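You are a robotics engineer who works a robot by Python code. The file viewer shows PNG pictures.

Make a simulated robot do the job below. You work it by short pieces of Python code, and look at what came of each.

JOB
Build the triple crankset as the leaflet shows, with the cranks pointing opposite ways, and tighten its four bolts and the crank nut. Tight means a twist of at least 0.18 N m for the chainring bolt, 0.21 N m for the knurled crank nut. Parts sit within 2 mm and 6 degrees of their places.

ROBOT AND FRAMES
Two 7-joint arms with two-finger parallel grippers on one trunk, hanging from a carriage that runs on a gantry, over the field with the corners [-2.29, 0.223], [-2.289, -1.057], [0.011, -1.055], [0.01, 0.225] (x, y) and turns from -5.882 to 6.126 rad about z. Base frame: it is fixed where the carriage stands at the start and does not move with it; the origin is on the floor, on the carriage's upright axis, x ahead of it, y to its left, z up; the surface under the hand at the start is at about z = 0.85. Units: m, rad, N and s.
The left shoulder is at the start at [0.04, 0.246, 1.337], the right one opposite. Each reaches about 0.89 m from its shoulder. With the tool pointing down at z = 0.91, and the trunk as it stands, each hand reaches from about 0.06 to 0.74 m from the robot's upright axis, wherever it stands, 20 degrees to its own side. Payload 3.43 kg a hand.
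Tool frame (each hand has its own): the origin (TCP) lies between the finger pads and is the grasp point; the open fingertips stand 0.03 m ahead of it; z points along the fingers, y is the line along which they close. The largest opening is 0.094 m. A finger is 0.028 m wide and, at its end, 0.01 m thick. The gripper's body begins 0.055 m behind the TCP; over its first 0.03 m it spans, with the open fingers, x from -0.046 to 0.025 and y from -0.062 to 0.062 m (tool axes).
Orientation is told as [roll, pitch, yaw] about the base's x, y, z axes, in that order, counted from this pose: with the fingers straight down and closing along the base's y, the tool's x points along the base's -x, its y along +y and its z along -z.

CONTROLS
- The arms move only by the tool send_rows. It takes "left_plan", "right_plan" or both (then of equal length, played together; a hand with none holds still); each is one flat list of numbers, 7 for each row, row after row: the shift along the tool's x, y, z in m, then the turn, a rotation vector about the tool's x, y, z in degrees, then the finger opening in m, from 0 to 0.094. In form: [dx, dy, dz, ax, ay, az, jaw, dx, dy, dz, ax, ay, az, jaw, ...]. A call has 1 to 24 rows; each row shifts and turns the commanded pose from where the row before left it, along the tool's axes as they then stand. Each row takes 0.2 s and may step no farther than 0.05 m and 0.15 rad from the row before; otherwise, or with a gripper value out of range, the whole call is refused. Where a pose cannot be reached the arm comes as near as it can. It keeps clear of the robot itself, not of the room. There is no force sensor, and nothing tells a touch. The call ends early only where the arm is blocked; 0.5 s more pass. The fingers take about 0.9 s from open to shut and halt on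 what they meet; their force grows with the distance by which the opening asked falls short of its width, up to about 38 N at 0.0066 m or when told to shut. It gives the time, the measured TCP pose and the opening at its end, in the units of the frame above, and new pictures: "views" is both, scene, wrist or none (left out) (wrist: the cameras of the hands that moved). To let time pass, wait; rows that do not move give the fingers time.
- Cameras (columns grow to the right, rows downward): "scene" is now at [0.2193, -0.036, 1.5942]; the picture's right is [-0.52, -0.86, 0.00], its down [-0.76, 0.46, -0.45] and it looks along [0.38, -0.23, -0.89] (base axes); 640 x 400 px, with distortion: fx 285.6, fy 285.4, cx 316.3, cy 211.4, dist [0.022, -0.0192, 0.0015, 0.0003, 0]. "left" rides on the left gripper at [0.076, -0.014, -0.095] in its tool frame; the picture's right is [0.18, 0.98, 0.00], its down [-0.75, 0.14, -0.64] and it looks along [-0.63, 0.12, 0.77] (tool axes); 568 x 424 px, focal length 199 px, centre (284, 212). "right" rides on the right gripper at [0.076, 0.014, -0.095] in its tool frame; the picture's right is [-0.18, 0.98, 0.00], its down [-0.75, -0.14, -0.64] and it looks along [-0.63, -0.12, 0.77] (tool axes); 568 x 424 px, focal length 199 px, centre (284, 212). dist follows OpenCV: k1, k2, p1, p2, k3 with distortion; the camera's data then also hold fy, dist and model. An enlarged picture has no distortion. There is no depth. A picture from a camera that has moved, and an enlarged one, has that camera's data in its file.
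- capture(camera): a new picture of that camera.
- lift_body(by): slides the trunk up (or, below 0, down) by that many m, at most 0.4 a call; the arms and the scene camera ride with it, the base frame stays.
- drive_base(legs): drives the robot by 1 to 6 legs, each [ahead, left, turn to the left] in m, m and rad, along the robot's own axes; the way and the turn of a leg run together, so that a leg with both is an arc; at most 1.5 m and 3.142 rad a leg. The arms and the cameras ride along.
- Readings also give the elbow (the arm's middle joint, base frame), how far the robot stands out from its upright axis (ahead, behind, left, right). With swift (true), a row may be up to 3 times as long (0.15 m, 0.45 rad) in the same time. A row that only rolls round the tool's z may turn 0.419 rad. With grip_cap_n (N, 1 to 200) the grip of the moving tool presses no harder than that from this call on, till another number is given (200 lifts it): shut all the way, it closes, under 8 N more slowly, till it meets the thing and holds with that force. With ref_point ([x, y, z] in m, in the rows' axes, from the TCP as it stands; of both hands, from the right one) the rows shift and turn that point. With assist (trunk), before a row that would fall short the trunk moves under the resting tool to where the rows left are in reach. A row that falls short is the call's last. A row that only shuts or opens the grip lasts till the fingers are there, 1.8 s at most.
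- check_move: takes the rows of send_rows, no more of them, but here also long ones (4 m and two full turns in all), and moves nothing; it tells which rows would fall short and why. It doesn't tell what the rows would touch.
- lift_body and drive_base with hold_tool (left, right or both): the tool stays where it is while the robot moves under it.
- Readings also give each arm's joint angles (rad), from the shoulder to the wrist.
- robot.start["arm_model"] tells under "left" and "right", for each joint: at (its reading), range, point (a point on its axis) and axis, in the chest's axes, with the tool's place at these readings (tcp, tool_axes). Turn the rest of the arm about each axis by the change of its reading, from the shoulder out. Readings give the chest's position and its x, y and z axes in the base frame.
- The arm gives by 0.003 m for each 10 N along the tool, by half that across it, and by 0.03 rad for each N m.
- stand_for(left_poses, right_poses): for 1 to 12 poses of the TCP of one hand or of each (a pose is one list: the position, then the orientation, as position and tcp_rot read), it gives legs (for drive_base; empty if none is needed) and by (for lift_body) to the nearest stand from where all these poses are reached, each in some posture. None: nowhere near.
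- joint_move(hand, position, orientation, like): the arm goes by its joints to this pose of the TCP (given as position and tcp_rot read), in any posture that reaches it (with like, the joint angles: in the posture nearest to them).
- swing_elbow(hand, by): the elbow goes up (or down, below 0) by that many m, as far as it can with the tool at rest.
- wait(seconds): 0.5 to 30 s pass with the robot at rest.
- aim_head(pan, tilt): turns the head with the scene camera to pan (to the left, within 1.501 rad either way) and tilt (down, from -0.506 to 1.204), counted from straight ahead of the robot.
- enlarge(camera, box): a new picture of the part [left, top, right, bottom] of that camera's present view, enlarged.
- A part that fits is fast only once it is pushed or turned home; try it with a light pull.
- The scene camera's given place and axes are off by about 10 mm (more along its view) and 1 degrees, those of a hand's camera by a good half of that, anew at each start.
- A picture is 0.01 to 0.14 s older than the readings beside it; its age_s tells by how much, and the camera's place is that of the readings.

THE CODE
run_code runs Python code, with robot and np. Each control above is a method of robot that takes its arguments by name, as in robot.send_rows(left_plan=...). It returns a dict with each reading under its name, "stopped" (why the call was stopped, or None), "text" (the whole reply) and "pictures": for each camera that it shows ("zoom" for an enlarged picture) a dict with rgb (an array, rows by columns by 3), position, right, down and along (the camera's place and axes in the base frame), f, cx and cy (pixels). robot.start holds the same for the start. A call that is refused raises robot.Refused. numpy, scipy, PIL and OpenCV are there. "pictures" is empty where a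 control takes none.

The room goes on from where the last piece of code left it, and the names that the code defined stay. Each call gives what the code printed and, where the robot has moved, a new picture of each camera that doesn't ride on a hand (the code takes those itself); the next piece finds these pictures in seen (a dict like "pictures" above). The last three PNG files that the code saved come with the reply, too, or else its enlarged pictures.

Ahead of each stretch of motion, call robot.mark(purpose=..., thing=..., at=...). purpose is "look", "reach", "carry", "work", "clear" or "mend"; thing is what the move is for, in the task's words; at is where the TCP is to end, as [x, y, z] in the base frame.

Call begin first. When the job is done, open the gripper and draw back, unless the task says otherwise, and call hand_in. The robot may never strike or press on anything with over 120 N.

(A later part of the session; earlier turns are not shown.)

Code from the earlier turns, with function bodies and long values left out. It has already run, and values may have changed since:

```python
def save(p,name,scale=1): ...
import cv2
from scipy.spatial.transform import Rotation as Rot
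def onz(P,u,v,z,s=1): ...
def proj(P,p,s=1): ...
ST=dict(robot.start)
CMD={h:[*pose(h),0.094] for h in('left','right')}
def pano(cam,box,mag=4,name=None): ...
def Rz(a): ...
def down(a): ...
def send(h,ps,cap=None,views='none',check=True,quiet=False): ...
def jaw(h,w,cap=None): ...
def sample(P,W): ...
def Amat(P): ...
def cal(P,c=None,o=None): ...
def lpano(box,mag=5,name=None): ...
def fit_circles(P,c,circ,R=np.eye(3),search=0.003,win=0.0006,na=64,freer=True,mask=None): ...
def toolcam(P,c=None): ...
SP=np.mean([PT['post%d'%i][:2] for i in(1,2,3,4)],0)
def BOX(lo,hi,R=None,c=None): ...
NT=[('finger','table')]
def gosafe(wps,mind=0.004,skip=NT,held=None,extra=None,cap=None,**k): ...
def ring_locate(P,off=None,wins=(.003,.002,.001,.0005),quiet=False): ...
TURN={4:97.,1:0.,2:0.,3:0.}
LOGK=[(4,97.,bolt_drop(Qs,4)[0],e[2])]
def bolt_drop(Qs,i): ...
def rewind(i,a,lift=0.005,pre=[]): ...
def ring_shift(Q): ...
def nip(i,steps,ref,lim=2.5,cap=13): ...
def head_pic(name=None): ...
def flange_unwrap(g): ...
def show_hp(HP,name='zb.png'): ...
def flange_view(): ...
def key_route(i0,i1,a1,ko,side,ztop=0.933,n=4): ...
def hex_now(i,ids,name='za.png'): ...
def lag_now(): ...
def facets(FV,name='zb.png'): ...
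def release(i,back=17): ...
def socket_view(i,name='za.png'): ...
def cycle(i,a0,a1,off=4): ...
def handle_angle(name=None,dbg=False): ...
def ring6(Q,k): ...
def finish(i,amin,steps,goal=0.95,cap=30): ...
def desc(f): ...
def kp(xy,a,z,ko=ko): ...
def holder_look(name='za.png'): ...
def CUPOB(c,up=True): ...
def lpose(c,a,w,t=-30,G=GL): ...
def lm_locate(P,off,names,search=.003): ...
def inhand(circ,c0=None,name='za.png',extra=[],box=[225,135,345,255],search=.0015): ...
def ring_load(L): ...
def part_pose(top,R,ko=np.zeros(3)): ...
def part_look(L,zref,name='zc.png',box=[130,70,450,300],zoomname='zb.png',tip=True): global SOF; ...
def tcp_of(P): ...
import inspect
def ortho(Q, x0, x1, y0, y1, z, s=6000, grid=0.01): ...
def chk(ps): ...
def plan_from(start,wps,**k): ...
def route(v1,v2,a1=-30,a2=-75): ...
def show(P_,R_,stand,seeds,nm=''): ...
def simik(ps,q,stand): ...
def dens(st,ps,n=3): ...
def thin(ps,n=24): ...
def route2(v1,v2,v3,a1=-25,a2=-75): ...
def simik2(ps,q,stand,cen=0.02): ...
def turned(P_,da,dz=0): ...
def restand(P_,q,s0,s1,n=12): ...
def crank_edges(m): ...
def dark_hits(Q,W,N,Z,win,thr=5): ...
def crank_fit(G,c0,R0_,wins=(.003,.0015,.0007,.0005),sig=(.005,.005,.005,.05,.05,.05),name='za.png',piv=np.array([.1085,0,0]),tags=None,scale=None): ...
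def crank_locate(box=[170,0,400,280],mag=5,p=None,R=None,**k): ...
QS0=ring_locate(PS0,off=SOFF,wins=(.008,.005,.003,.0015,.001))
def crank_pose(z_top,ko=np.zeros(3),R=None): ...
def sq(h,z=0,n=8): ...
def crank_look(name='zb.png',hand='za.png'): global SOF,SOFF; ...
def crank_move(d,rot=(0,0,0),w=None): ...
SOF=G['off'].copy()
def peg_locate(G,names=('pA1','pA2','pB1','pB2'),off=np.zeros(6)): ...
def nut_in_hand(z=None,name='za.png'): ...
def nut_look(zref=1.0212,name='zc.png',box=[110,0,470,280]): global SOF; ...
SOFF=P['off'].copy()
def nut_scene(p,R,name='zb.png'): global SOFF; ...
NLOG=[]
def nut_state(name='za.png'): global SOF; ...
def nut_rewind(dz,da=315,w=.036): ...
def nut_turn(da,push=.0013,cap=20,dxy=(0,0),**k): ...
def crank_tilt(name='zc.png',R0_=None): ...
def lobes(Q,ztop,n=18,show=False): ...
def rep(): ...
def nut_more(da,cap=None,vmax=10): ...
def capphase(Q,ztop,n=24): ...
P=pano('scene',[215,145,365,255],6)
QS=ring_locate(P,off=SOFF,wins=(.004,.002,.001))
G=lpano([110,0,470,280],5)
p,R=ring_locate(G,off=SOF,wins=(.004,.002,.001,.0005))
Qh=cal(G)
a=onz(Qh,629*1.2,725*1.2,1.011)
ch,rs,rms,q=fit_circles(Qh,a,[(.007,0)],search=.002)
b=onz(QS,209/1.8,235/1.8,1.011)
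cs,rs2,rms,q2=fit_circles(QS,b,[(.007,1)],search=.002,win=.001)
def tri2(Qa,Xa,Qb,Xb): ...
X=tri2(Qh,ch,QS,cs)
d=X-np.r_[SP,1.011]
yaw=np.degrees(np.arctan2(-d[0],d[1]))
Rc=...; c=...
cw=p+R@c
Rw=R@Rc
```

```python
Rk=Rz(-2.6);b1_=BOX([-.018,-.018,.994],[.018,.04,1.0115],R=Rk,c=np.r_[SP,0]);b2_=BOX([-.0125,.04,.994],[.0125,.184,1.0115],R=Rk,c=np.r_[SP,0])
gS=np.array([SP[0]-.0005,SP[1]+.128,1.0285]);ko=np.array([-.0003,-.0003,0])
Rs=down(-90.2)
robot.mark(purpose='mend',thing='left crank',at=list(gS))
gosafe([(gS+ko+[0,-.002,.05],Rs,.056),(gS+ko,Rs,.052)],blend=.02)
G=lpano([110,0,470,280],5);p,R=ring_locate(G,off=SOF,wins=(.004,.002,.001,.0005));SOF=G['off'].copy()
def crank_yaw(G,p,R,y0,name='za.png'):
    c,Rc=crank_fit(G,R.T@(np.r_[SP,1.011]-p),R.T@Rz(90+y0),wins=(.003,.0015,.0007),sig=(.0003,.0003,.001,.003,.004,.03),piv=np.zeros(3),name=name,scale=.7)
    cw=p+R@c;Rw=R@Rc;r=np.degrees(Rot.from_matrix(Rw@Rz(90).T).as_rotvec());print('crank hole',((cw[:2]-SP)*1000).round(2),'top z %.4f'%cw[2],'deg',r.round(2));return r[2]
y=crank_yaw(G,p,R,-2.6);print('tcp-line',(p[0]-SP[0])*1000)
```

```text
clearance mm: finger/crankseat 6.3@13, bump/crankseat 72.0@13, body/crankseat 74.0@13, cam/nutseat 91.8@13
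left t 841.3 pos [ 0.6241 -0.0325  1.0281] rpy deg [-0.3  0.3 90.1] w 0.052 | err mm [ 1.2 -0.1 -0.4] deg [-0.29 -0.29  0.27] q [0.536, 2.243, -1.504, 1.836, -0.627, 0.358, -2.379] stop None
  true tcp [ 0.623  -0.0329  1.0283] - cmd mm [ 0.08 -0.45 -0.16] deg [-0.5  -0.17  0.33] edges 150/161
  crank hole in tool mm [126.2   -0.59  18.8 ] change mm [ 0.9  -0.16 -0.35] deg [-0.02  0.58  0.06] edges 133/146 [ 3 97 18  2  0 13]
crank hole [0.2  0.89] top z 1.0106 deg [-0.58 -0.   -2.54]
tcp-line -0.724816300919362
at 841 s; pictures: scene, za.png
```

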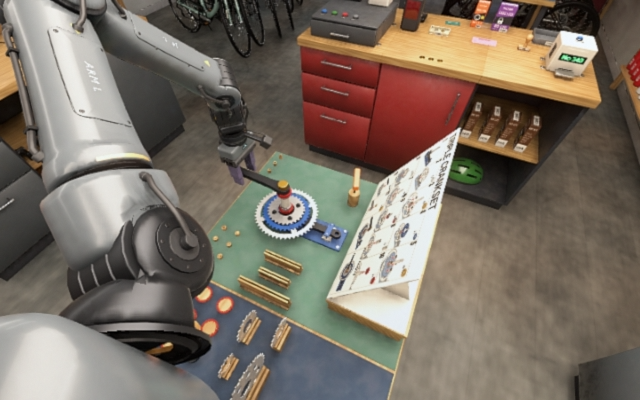

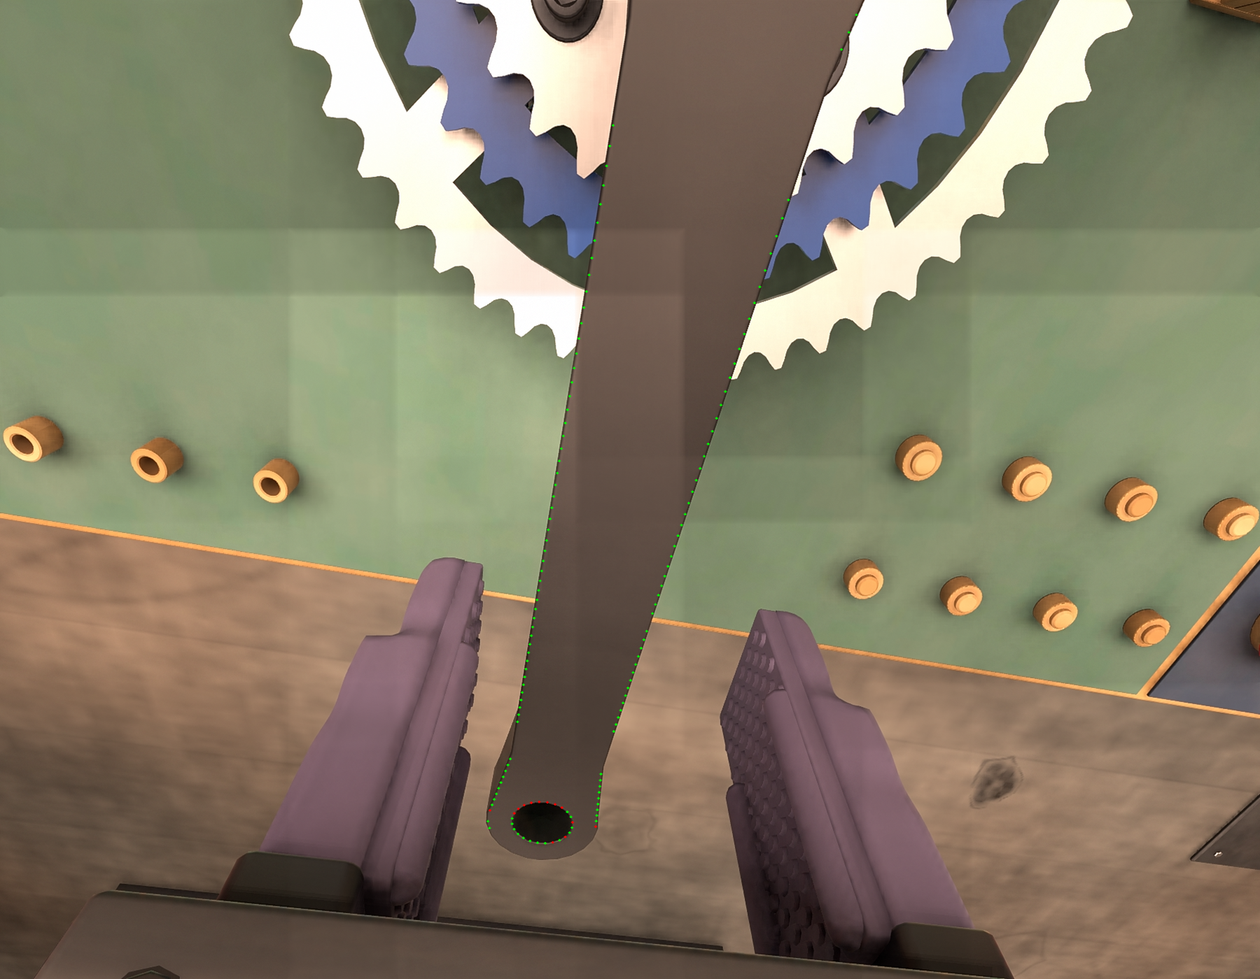

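```python
def nutpic():
    P=pano('scene',[235,160,340,225],6);Q=ring_locate(P,off=SOFF,wins=(.003,.0015,.001))
    d=Q['position'][:2]-SP;a0=np.degrees(np.arctan2(d[1],d[0]));th=np.radians(np.round(a0)+np.arange(-70,70,.25));z=np.linspace(1.026,1.008,120)
    W=np.stack([SP[0]+.0141*np.cos(th)[None]+0*z[:,None],SP[1]+.0141*np.sin(th)[None]+0*z[:,None],z[:,None]+0*th[None]],-1)
    return Q,sample(Q,W)
QN0,U0=nutpic()
jaw('left',0.0,cap=4)
G=lpano([110,0,470,280],5);p,R=ring_locate(G,off=SOF,wins=(.004,.002,.001,.0005));SOF=G['off'].copy()
w=ST['left_width'];y0=float(np.clip(-np.degrees((p[0]-SP[0]+(w-.0205)/2)/.128),-2.6,.5));print(w,y0)
y=crank_yaw(G,p,R,y0)
QN1,U1=nutpic()
save({'rgb':np.clip(np.vstack([U0,U1])*1.8,0,255)},'zb.png',2.5)
```

```text
scene off [ 0.6 -0.4 -1.5  2.  -0.9  1.6] edges 357
left t 844.1 pos [ 0.6252 -0.0314  1.0291] rpy deg [-0.1  0.4 90.1] w 0.0212 | err mm [2.3 1.  0.6] deg [-0.4  -0.11  0.33] q [0.536, 2.241, -1.504, 1.833, -0.625, 0.363, -2.379] stop None
  true tcp [ 0.6234 -0.0325  1.0286] - cmd mm [ 0.56 -0.11  0.05] deg [-0.6  -0.16  0.41] edges 151/159
0.0212 -0.05055677781960821
  crank hole in tool mm [127.07   0.21  19.28] change mm [ 0.32 -0.07 -0.41] deg [-0.01  0.42  0.03] edges 107/122 [ 2 88  9  0  0  8]
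crank hole [0.07 0.32] top z 1.0106 deg [-0.42 -0.01 -0.02]
  scene off [ 0.8 -0.4 -1.6  2.  -0.9  1.5] edges 354
at 844 s; pictures: scene, za.png, zb.png
```

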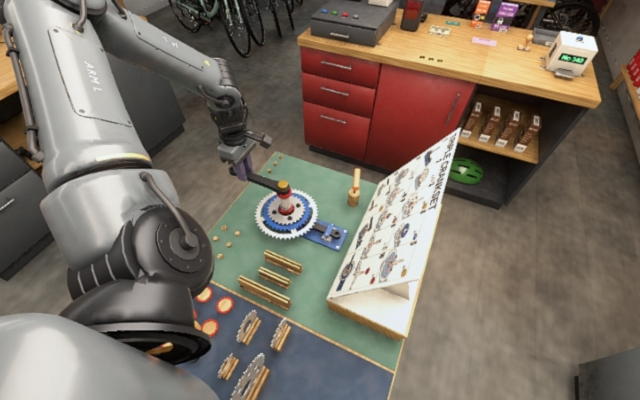

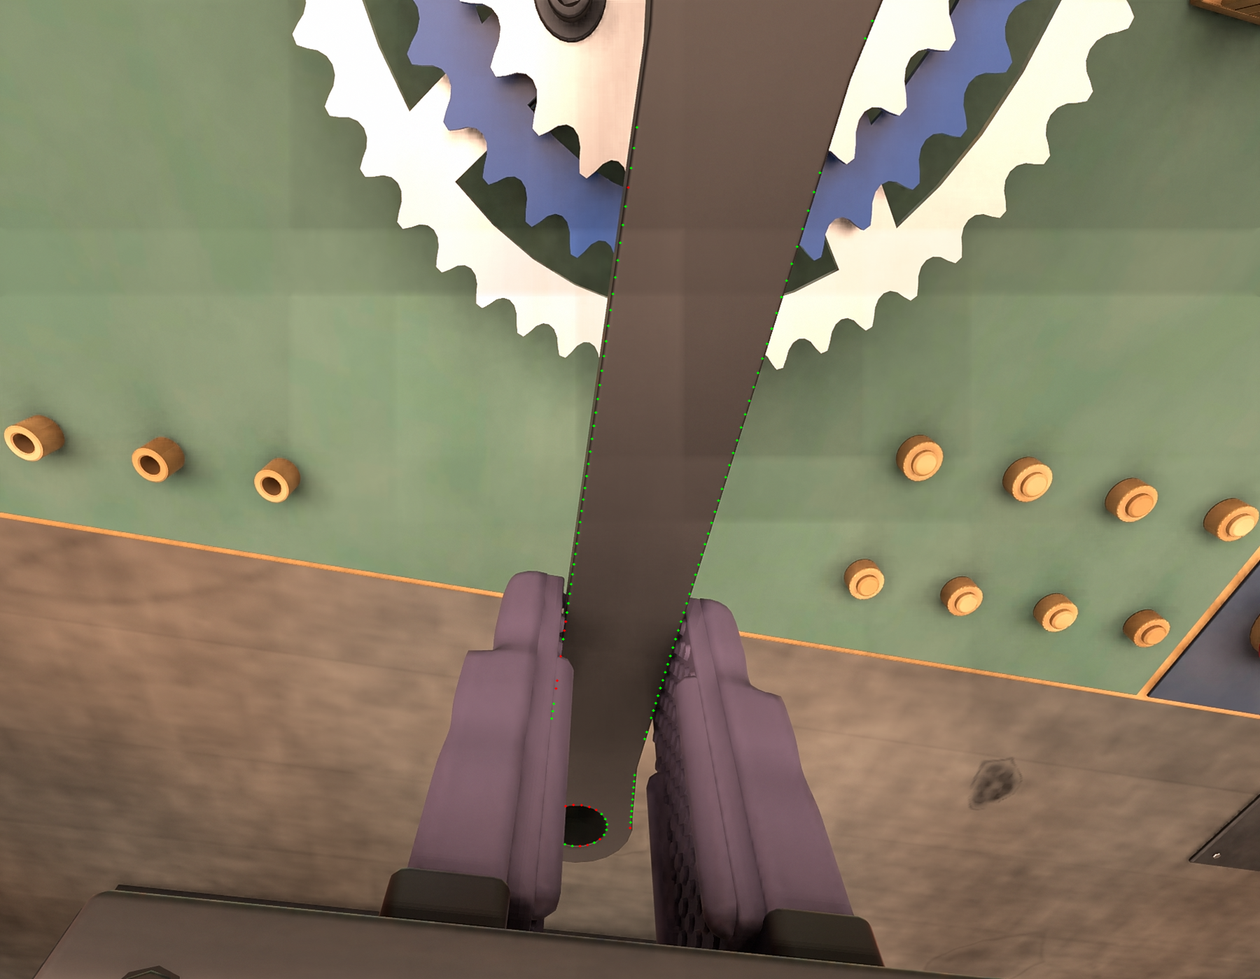

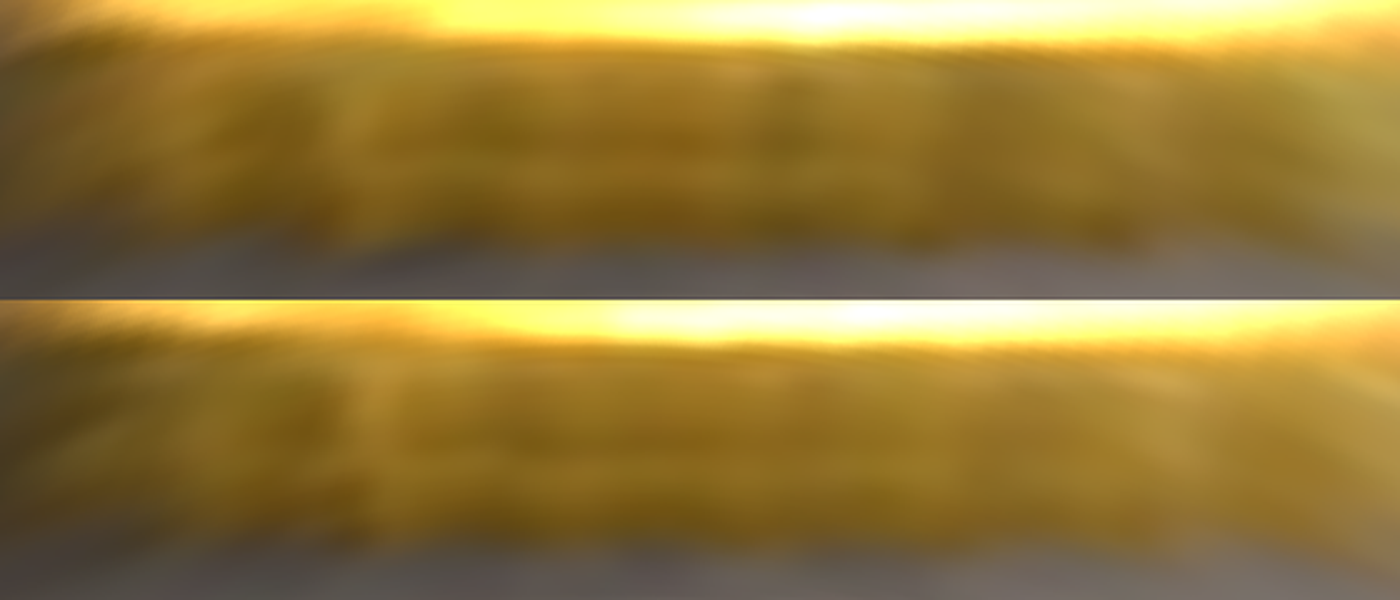

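```python
def edgephase(U):
    g=U[...,0]-U[...,2];g=cv2.GaussianBlur(g,(0,0),2);band=g[85:115];top=g[70:80].mean(0);bot=g[115:120].mean(0)
    h=((band-bot)/(top-bot+1e-6)).clip(0,1).sum(0);th=np.radians(np.arange(-70,70,.25));m=np.abs(th)<np.radians(50)
    A=np.c_[np.ones(m.sum()),th[m],th[m]**2,np.cos(18*th[m]),np.sin(18*th[m])];x=np.linalg.lstsq(A,h[m],rcond=None)[0];return np.degrees(np.arctan2(x[4],x[3]))/18%20,np.hypot(x[3],x[4])
print(edgephase(U0),edgephase(U1))
for k in range(2): print(edgephase(nutpic()[1]))
print([(i,round(t),None if d is None else round(float(d),2),round(float(e)*1000,1)) for i,t,d,e in LOGK])
print(TURN)
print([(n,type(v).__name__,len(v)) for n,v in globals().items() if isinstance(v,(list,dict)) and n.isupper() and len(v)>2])
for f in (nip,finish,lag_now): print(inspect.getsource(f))
```

```text
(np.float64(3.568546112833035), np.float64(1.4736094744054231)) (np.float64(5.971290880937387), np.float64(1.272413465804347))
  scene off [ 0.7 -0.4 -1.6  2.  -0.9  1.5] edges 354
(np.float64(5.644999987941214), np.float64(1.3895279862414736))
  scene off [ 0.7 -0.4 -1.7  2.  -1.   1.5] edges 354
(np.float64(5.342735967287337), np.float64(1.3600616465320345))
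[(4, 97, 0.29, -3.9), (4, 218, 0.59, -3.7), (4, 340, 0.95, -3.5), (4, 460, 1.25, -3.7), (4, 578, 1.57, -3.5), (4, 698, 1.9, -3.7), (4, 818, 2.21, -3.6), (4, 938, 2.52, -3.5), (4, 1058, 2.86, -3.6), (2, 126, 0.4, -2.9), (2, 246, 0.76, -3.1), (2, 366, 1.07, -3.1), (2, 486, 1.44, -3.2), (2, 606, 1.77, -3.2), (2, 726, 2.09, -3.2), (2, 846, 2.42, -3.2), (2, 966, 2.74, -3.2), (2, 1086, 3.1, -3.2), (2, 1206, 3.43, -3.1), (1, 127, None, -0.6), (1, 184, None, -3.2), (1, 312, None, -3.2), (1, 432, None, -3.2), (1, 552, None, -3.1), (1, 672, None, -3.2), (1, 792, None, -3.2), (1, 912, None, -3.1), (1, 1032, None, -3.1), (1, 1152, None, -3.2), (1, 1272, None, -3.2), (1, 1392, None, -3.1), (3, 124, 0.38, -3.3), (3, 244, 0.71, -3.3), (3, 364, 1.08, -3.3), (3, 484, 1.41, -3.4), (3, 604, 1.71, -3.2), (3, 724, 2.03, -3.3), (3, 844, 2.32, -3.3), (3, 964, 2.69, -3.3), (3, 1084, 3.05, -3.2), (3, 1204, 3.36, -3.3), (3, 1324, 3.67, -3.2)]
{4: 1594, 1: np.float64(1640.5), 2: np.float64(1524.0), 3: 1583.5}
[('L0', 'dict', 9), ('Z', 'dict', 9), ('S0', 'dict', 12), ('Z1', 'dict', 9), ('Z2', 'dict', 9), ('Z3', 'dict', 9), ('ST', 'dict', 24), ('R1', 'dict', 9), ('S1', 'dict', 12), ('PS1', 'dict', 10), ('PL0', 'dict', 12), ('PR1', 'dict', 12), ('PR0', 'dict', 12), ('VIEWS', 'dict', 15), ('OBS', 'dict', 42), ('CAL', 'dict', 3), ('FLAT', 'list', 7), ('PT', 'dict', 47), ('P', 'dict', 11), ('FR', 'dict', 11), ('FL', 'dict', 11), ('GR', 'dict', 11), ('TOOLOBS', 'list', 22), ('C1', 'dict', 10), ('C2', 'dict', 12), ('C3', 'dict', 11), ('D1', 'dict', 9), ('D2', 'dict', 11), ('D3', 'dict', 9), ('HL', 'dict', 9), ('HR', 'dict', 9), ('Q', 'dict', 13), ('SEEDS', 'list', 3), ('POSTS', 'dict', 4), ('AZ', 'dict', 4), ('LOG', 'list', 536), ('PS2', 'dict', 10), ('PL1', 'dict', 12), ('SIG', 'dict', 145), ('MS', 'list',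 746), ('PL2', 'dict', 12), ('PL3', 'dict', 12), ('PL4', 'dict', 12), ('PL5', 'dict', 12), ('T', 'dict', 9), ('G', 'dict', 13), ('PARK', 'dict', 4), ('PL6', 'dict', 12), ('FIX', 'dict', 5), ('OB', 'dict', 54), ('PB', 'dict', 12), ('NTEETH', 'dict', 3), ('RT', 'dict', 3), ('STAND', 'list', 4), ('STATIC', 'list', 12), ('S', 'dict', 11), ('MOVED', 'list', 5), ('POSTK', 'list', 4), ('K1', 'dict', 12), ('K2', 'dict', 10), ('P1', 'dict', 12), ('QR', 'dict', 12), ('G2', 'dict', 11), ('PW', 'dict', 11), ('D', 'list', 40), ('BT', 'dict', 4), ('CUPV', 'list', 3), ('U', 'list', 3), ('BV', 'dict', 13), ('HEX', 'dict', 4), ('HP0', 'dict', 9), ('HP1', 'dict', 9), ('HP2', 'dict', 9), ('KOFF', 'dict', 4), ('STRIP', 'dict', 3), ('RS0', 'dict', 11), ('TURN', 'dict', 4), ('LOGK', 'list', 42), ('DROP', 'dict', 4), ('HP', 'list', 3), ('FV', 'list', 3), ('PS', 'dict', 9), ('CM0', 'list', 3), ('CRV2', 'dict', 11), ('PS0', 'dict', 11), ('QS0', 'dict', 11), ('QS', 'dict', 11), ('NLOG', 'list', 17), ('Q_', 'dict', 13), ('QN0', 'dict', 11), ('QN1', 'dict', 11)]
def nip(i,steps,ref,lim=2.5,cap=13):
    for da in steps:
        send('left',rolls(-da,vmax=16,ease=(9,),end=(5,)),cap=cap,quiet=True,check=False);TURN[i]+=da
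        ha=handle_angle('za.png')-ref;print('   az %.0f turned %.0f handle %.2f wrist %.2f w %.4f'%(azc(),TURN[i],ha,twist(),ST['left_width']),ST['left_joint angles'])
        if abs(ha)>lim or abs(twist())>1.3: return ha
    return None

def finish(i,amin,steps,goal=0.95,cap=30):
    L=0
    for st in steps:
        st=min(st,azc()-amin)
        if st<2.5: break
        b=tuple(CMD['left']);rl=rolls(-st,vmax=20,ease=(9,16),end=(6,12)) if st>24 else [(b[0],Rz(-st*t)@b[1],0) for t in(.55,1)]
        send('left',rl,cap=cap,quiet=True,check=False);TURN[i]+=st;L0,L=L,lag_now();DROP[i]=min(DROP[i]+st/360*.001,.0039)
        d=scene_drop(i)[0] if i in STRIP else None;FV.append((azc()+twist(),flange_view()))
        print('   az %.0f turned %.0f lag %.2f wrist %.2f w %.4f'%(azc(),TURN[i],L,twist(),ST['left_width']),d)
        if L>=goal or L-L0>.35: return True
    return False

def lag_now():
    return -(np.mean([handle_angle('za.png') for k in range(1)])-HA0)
at 844 s; pictures: 6946_zoom.png, 6947_zoom.png
```

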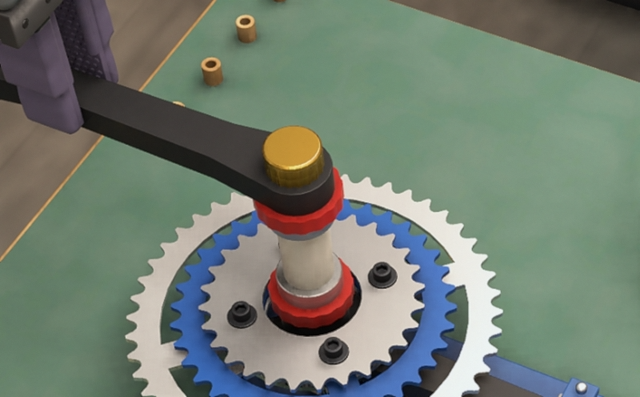

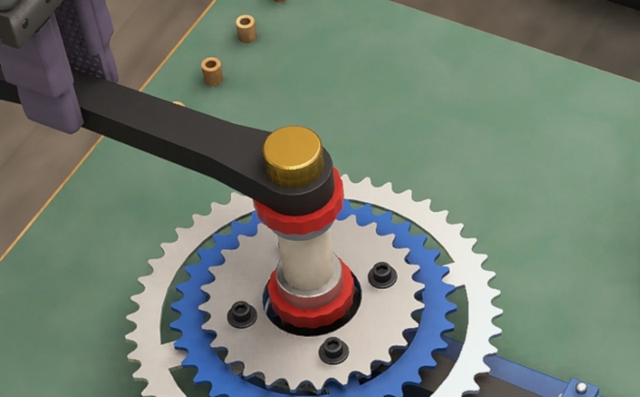

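```python
def strip(Q,r,z0,z1,half=50,n=200):
    d=Q['position'][:2]-SP;a0=np.degrees(np.arctan2(d[1],d[0]));th=np.radians(np.round(a0)+np.arange(-half,half,.25));z=np.linspace(z1,z0,n)
    W=np.stack([SP[0]+r*np.cos(th)[None]+0*z[:,None],SP[1]+r*np.sin(th)[None]+0*z[:,None],z[:,None]+0*th[None]],-1);return sample(Q,W),z
def zedge(Q,r,zc,f,sgn,half=45):
    U,z=strip(Q,r,zc-.003,zc+.003,half,121);g=f(U).mean(1);d=sgn*np.gradient(g);d=np.clip(d-.3*d.max(),0,None);return (d@z)/d.sum()*1000
Pn=pano('scene',[240,160,345,245],6);Qn=ring_locate(Pn,off=SOFF,wins=(.003,.0015,.001))
red=lambda U:U[...,0]-U[...,1]
for nm,Q_ in(('before',QS0),('now',Qn)):
    print(nm,'cupB flange bottom %.2f'%zedge(Q_,.0217,.9853,red,-1),'cupB body bottom %.2f'%zedge(Q_,.017,.9753,lambda U:U[...,0]-U[...,2],1,30),'cupA flange bottom %.2f'%zedge(Q_,.0217,.9113,red,-1),'cupA flange top %.2f'%zedge(Q_,.0217,.9213,lambda U:U[...,0],-1))
A=np.vstack([np.hstack([strip(Q_,.0217,.975,1.0,70,150)[0] for Q_ in(QS0,Qn)]),np.hstack([strip(Q_,.0217,.905,.93,70,150)[0] for Q_ in(QS0,Qn)])])
save({'rgb':np.clip(A,0,255)},'zb.png',1.5)
ims=[]
for Q_ in(QS0,Qn):
    u=proj(Q_,np.r_[SP,.97]);M=np.array([[5,0,-(u[0]-70)*5],[0,5,-(u[1]-115)*5]]);ims.append(cv2.warpAffine(Q_['rgb'],M,(700,1150),flags=cv2.INTER_CUBIC))
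save({'rgb':np.hstack(ims)},'za.png')
```

```text
scene off [ 1.5  1.2 -1.6  0.8 -0.2  0.8] edges 480
before cupB flange bottom 986.64 cupB body bottom 976.22 cupA flange bottom 911.89 cupA flange top 920.89
now cupB flange bottom 986.48 cupB body bottom 976.05 cupA flange bottom 911.74 cupA flange top 920.79
at 844 s; pictures: zb.png, za.png
```

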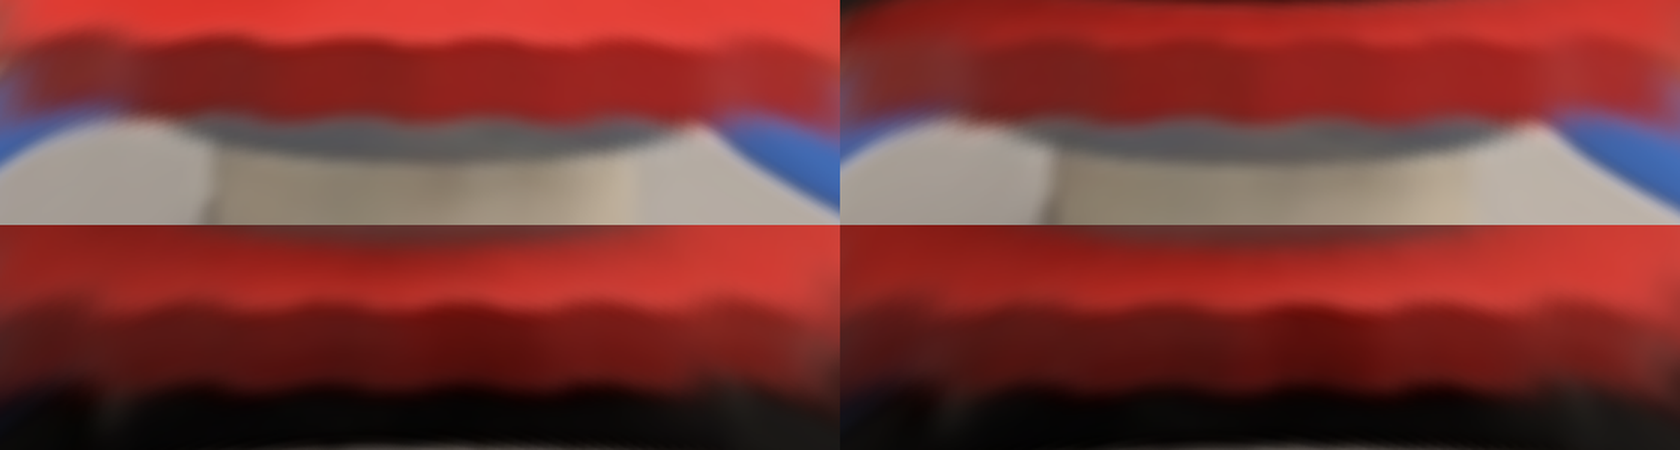

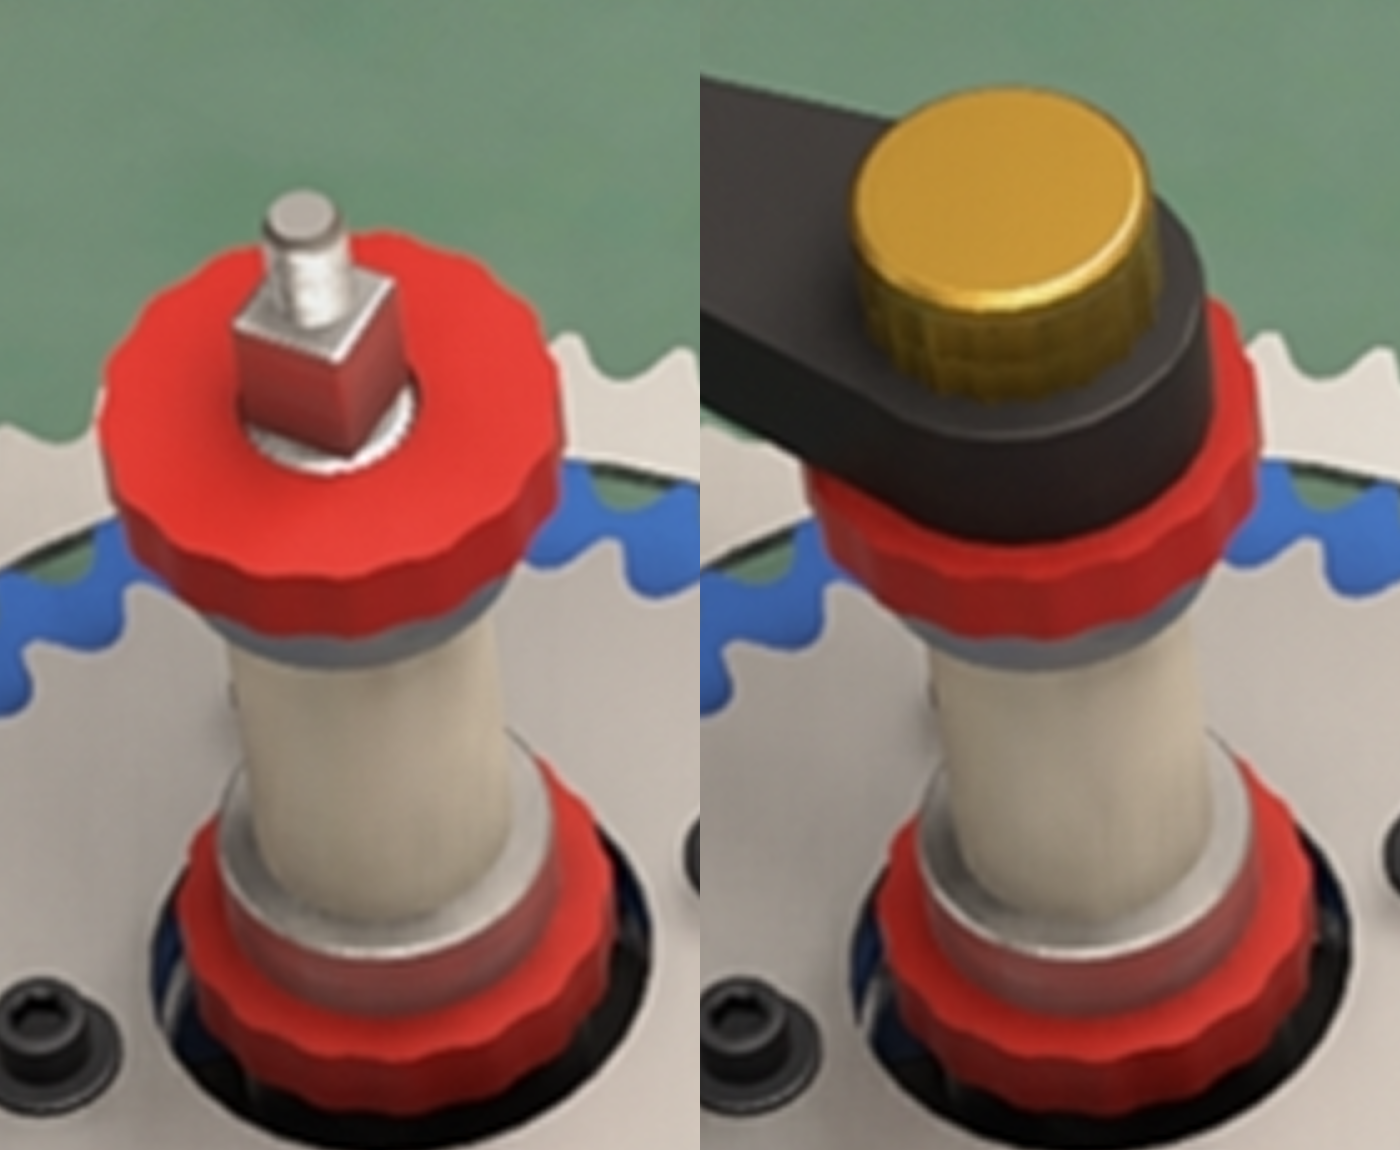

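```python
ims=[]
for Q_ in(QN0,QN1,QS):
    c,rs,rms,q=fit_circles(Q_,np.r_[SP,1.0238],[(.0133,0)],search=.001,win=.001);print(((c[:2]-SP)*1000).round(2),rs,q)
    u=proj(Q_,np.r_[SP,1.015]);s=7;M=np.array([[s,0,-(u[0]-45)*s],[0,s,-(u[1]-50)*s]]);im=cv2.warpAffine(Q_['rgb'],M,(90*s,110*s),flags=cv2.INTER_CUBIC)
    ims.append(np.clip((im/255.)**.6*255,0,255).astype(np.uint8))
    U,z=strip(Q_,.0141,1.008,1.026,70,120);print('  phase',edgephase(U))
save({'rgb':np.hstack(ims)},'za.png')
# crank pose from the head camera, now
for nm,Q_ in(('now',pano('scene',[215,145,365,255],6)),):
    Qc=ring_locate(Q_,off=SOFF,wins=(.003,.0015,.001));save(Qc,'zc.png',1.8)
```

```text
[-0.42 -0.53] [0.0134] 0.65625
  phase (np.float64(3.568546112833035), np.float64(1.4736094744054231))
[-0.43 -0.47] [0.0134] 0.609375
  phase (np.float64(5.971290880937387), np.float64(1.272413465804347))
[-0.25 -0.23] [0.0134] 0.75
  phase (np.float64(2.9016675786497106), np.float64(1.4665837210730355))
  scene off [ 2.   1.5 -1.4  0.5  0.3  0.9] edges 477
at 844 s; pictures: za.png, zc.png
```

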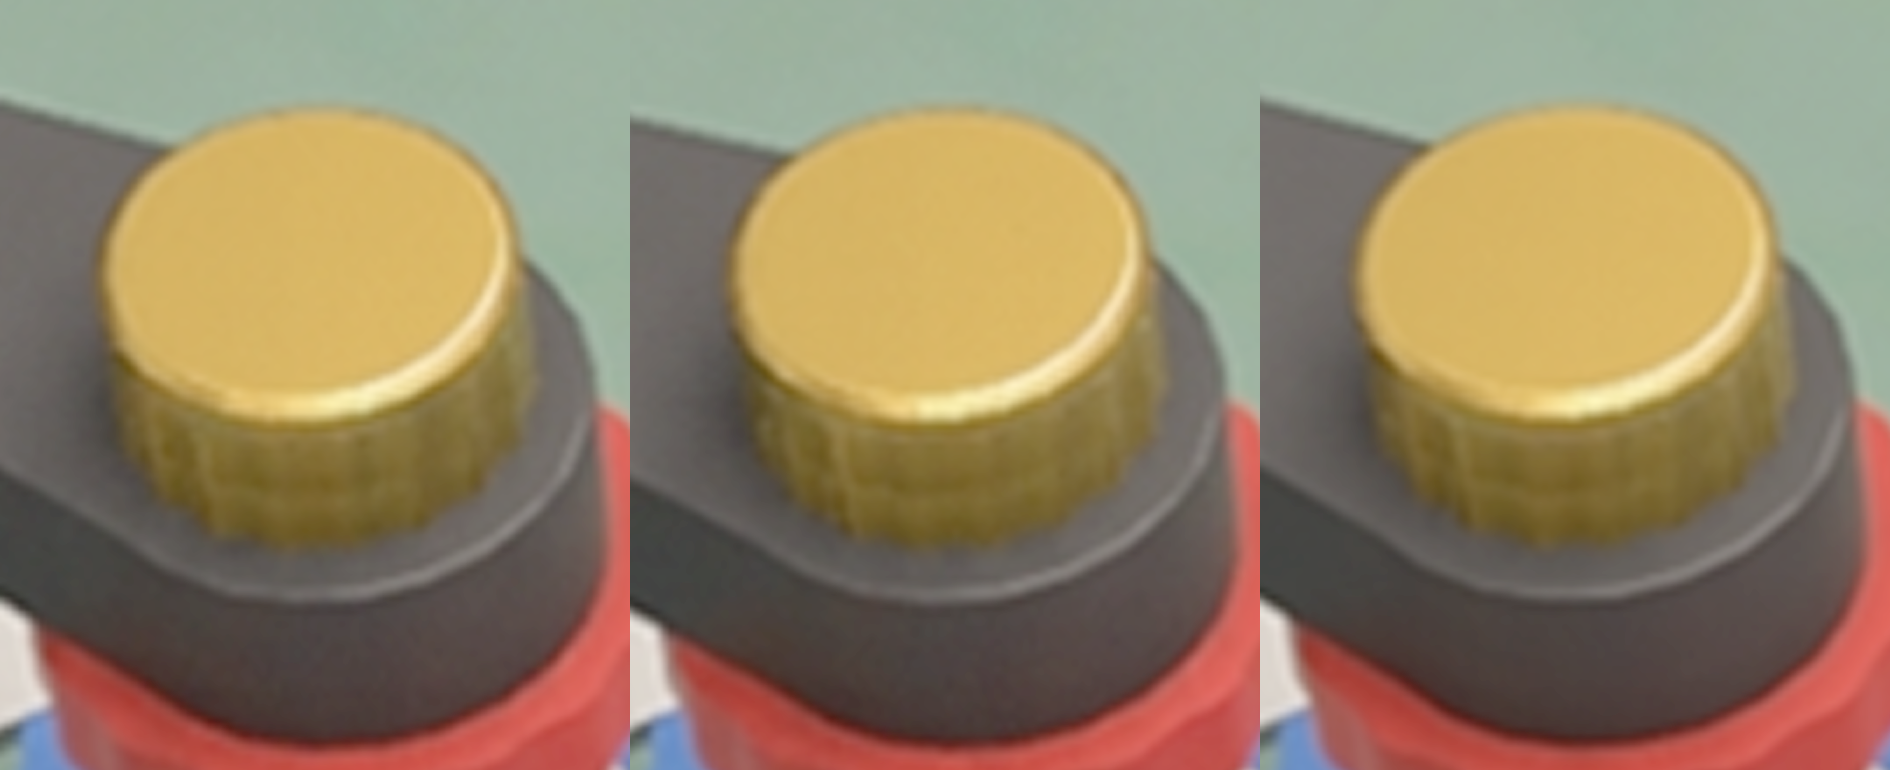

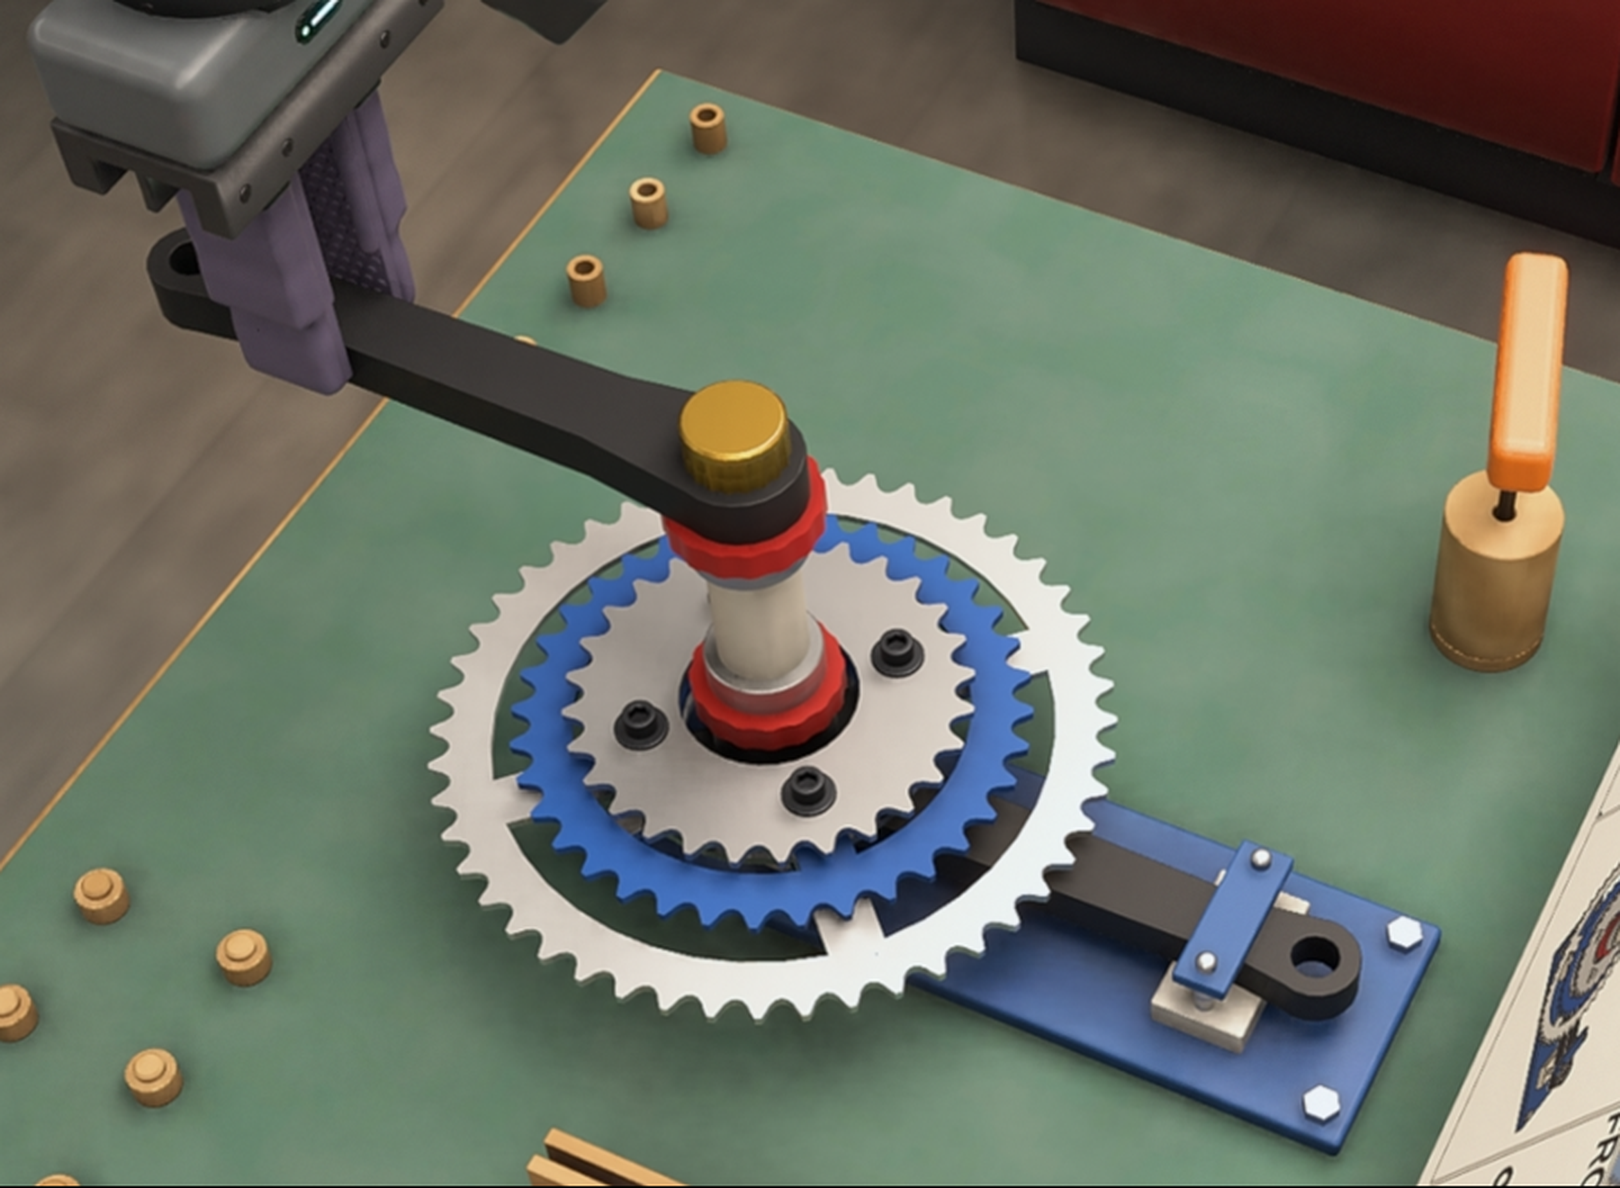

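```python
b1_=BOX([SP[0]-.018,SP[1]-.018,.994],[SP[0]+.018,SP[1]+.04,1.0112]);b2_=BOX([SP[0]-.0125,SP[1]+.04,.994],[SP[0]+.0125,SP[1]+.184,1.0112])
p0,R0,_=CMD['left'];ko=np.array([-.0015,-.0002,-.0004])
gT=np.r_[SP,1.0440]+ko
robot.mark(purpose='mend',thing='crank nut',at=list(gT))
jaw('left',.036)
G=lpano([110,0,470,280],5);p,R=ring_locate(G,off=SOF,wins=(.004,.002,.001,.0005));SOF=G['off'].copy();y=crank_yaw(G,p,R,0,name='zc.png')
gosafe([(p0+[0,0,.032],down(-86),.036),(np.r_[SP[0]-.001,SP[1]+.06,1.07],down(-35),.036),(gT+[0,0,.024],down(10),.036),(gT,down(15),.036)],blend=.012,w=.148,mind=.002,skip=NT+[('finger','thread')])
top,p,R,Q=nut_state();rep()
```

```text
left t 844.9 pos [ 0.6239 -0.0333  1.0288] rpy deg [ 0.   0.4 90.1] w 0.0363 | err mm [ 1.  -0.9  0.3] deg [-0.4   0.    0.33] q [0.536, 2.243, -1.504, 1.836, -0.625, 0.361, -2.377] stop None
  true tcp [ 0.6222 -0.0332  1.0284] - cmd mm [-0.68 -0.78 -0.06] deg [-0.63 -0.16  0.43] edges 152/161
  crank hole in tool mm [125.96  -0.96  19.23] change mm [ 0.76 -0.03 -0.41] deg [-0.03  0.5   0.17] edges 135/144 [ 3 95 19  2  0 16]
crank hole [0.03 0.76] top z 1.0106 deg [-0.5  -0.03  0.17]
  clearance mm: finger/crankseat 2.4@31, finger/nutseat 3.6@31, finger/spindle 10.0@31, finger/cupBseat 18.3@31
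left t 848.4 pos [ 0.6244 -0.1596  1.0439] rpy deg [   0.2    0.1 -164.7] w 0.0363 | err mm [2.2 0.7 0.3] deg [-0.19 -0.17  0.33] q [0.75, 2.11, -1.257, 1.988, -1.028, 0.188, -0.347] stop None
  turned 1574  top z 1023.94 (in-hand 1024.55) side 0.41 r 12.99 q 0.81 | tcp-axis [-0.21 -0.16] z 1044.35 true-cmd [1.3 0.  0.8] twist 0.33 w 0.0363 az 15
   phase 18.5 phase+turn 12.5 (amp 0.26 rms 0.19)  z+pitch 1029.41 -> true turn by height 1534
at 848 s; pictures: scene, zc.png, za.png
```

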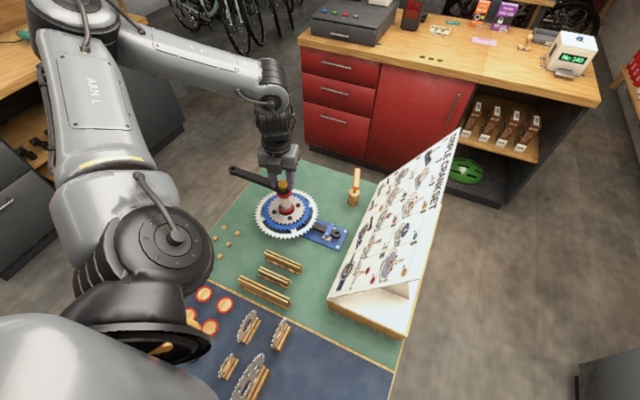

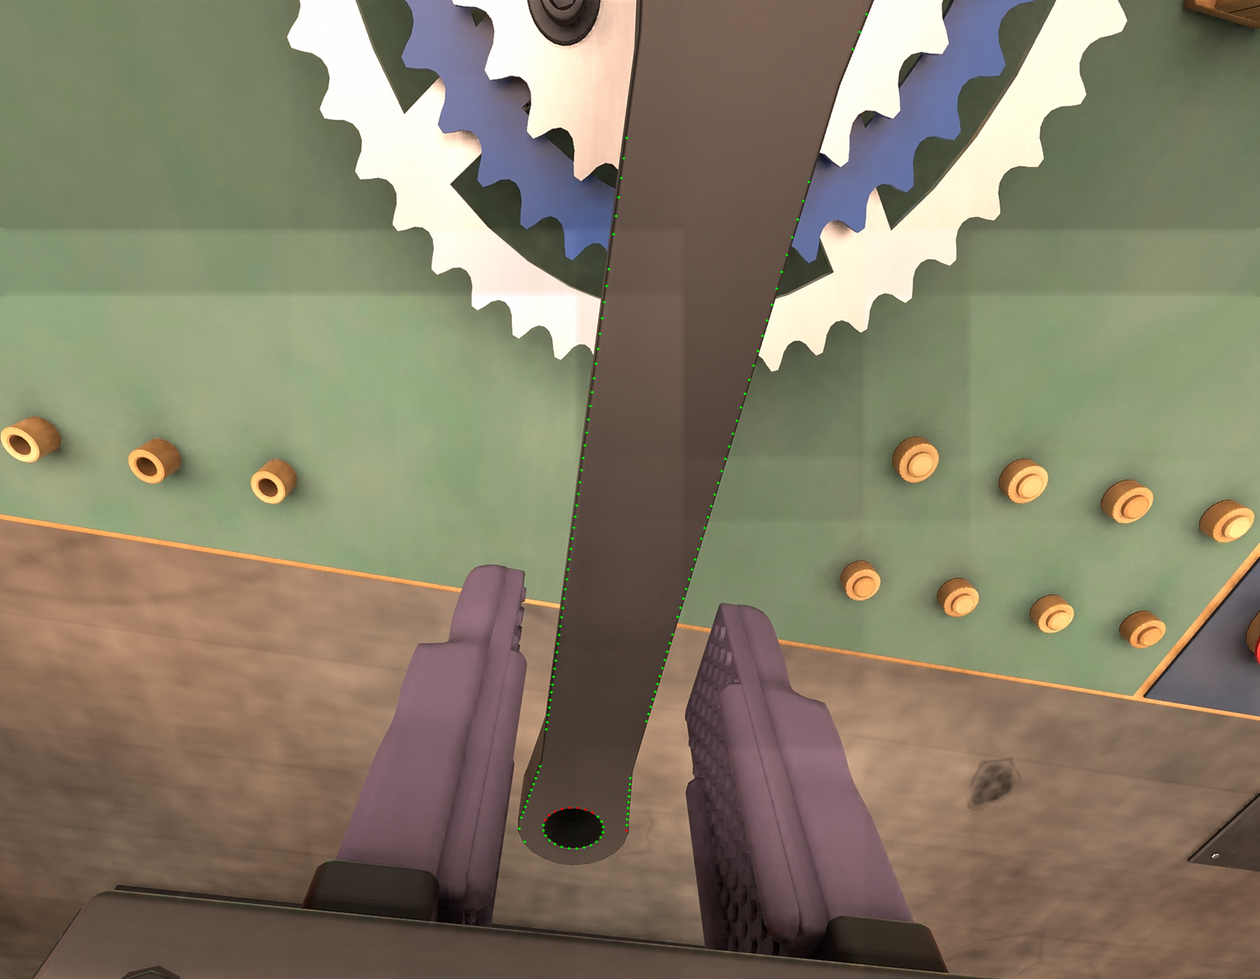

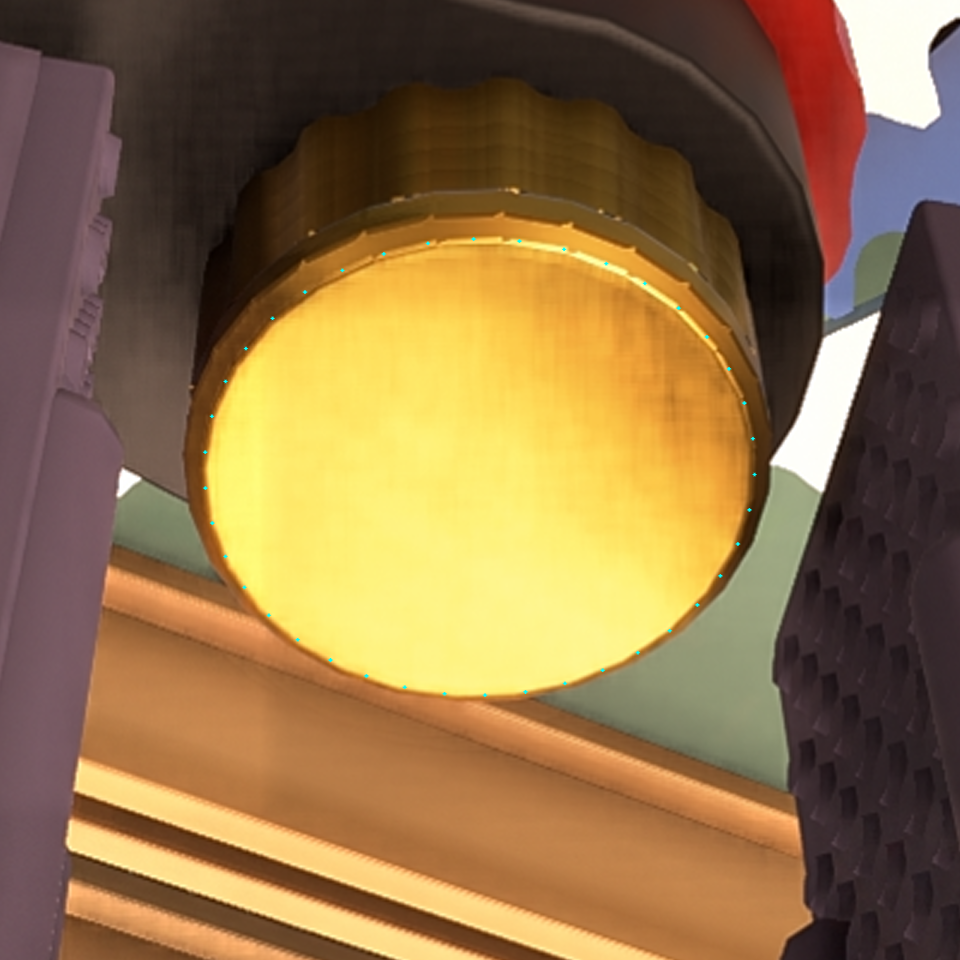

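```python
p0,R0,_=CMD['left']
send('left',[(p0,R0,.0305)]+[(p0-[0,0,z],R0,.0305) for z in(.002,.0038,.005)]+[(p0-[0,0,.005],R0,0.)]+[(p0-[0,0,z],R0,0.) for z in(.007,.009,.0105)],cap=200)
top,p,R,Q=nut_state();rep()
```

```text
left t 851.2 pos [ 0.6256 -0.1595  1.0401] rpy deg [   0.2    0.1 -164.7] w 0.027 | err mm [3.4 0.8 7. ] deg [-0.19 -0.17  0.33] q [0.749, 2.103, -1.267, 1.986, -1.016, 0.18, -0.346] stop None
  turned 1574  top z 1023.88 (in-hand 1019.95) side 0.51 r 12.98 q 0.64 | tcp-axis [-0.42 -0.65] z 1039.75 true-cmd [ 1.1 -0.5  6.6] twist 0.33 w 0.0270 az 15
   phase 18.0 phase+turn 12.0 (amp 0.31 rms 0.08)  z+pitch 1029.35 -> true turn by height 1551
at 851 s; pictures: scene, za.png
```

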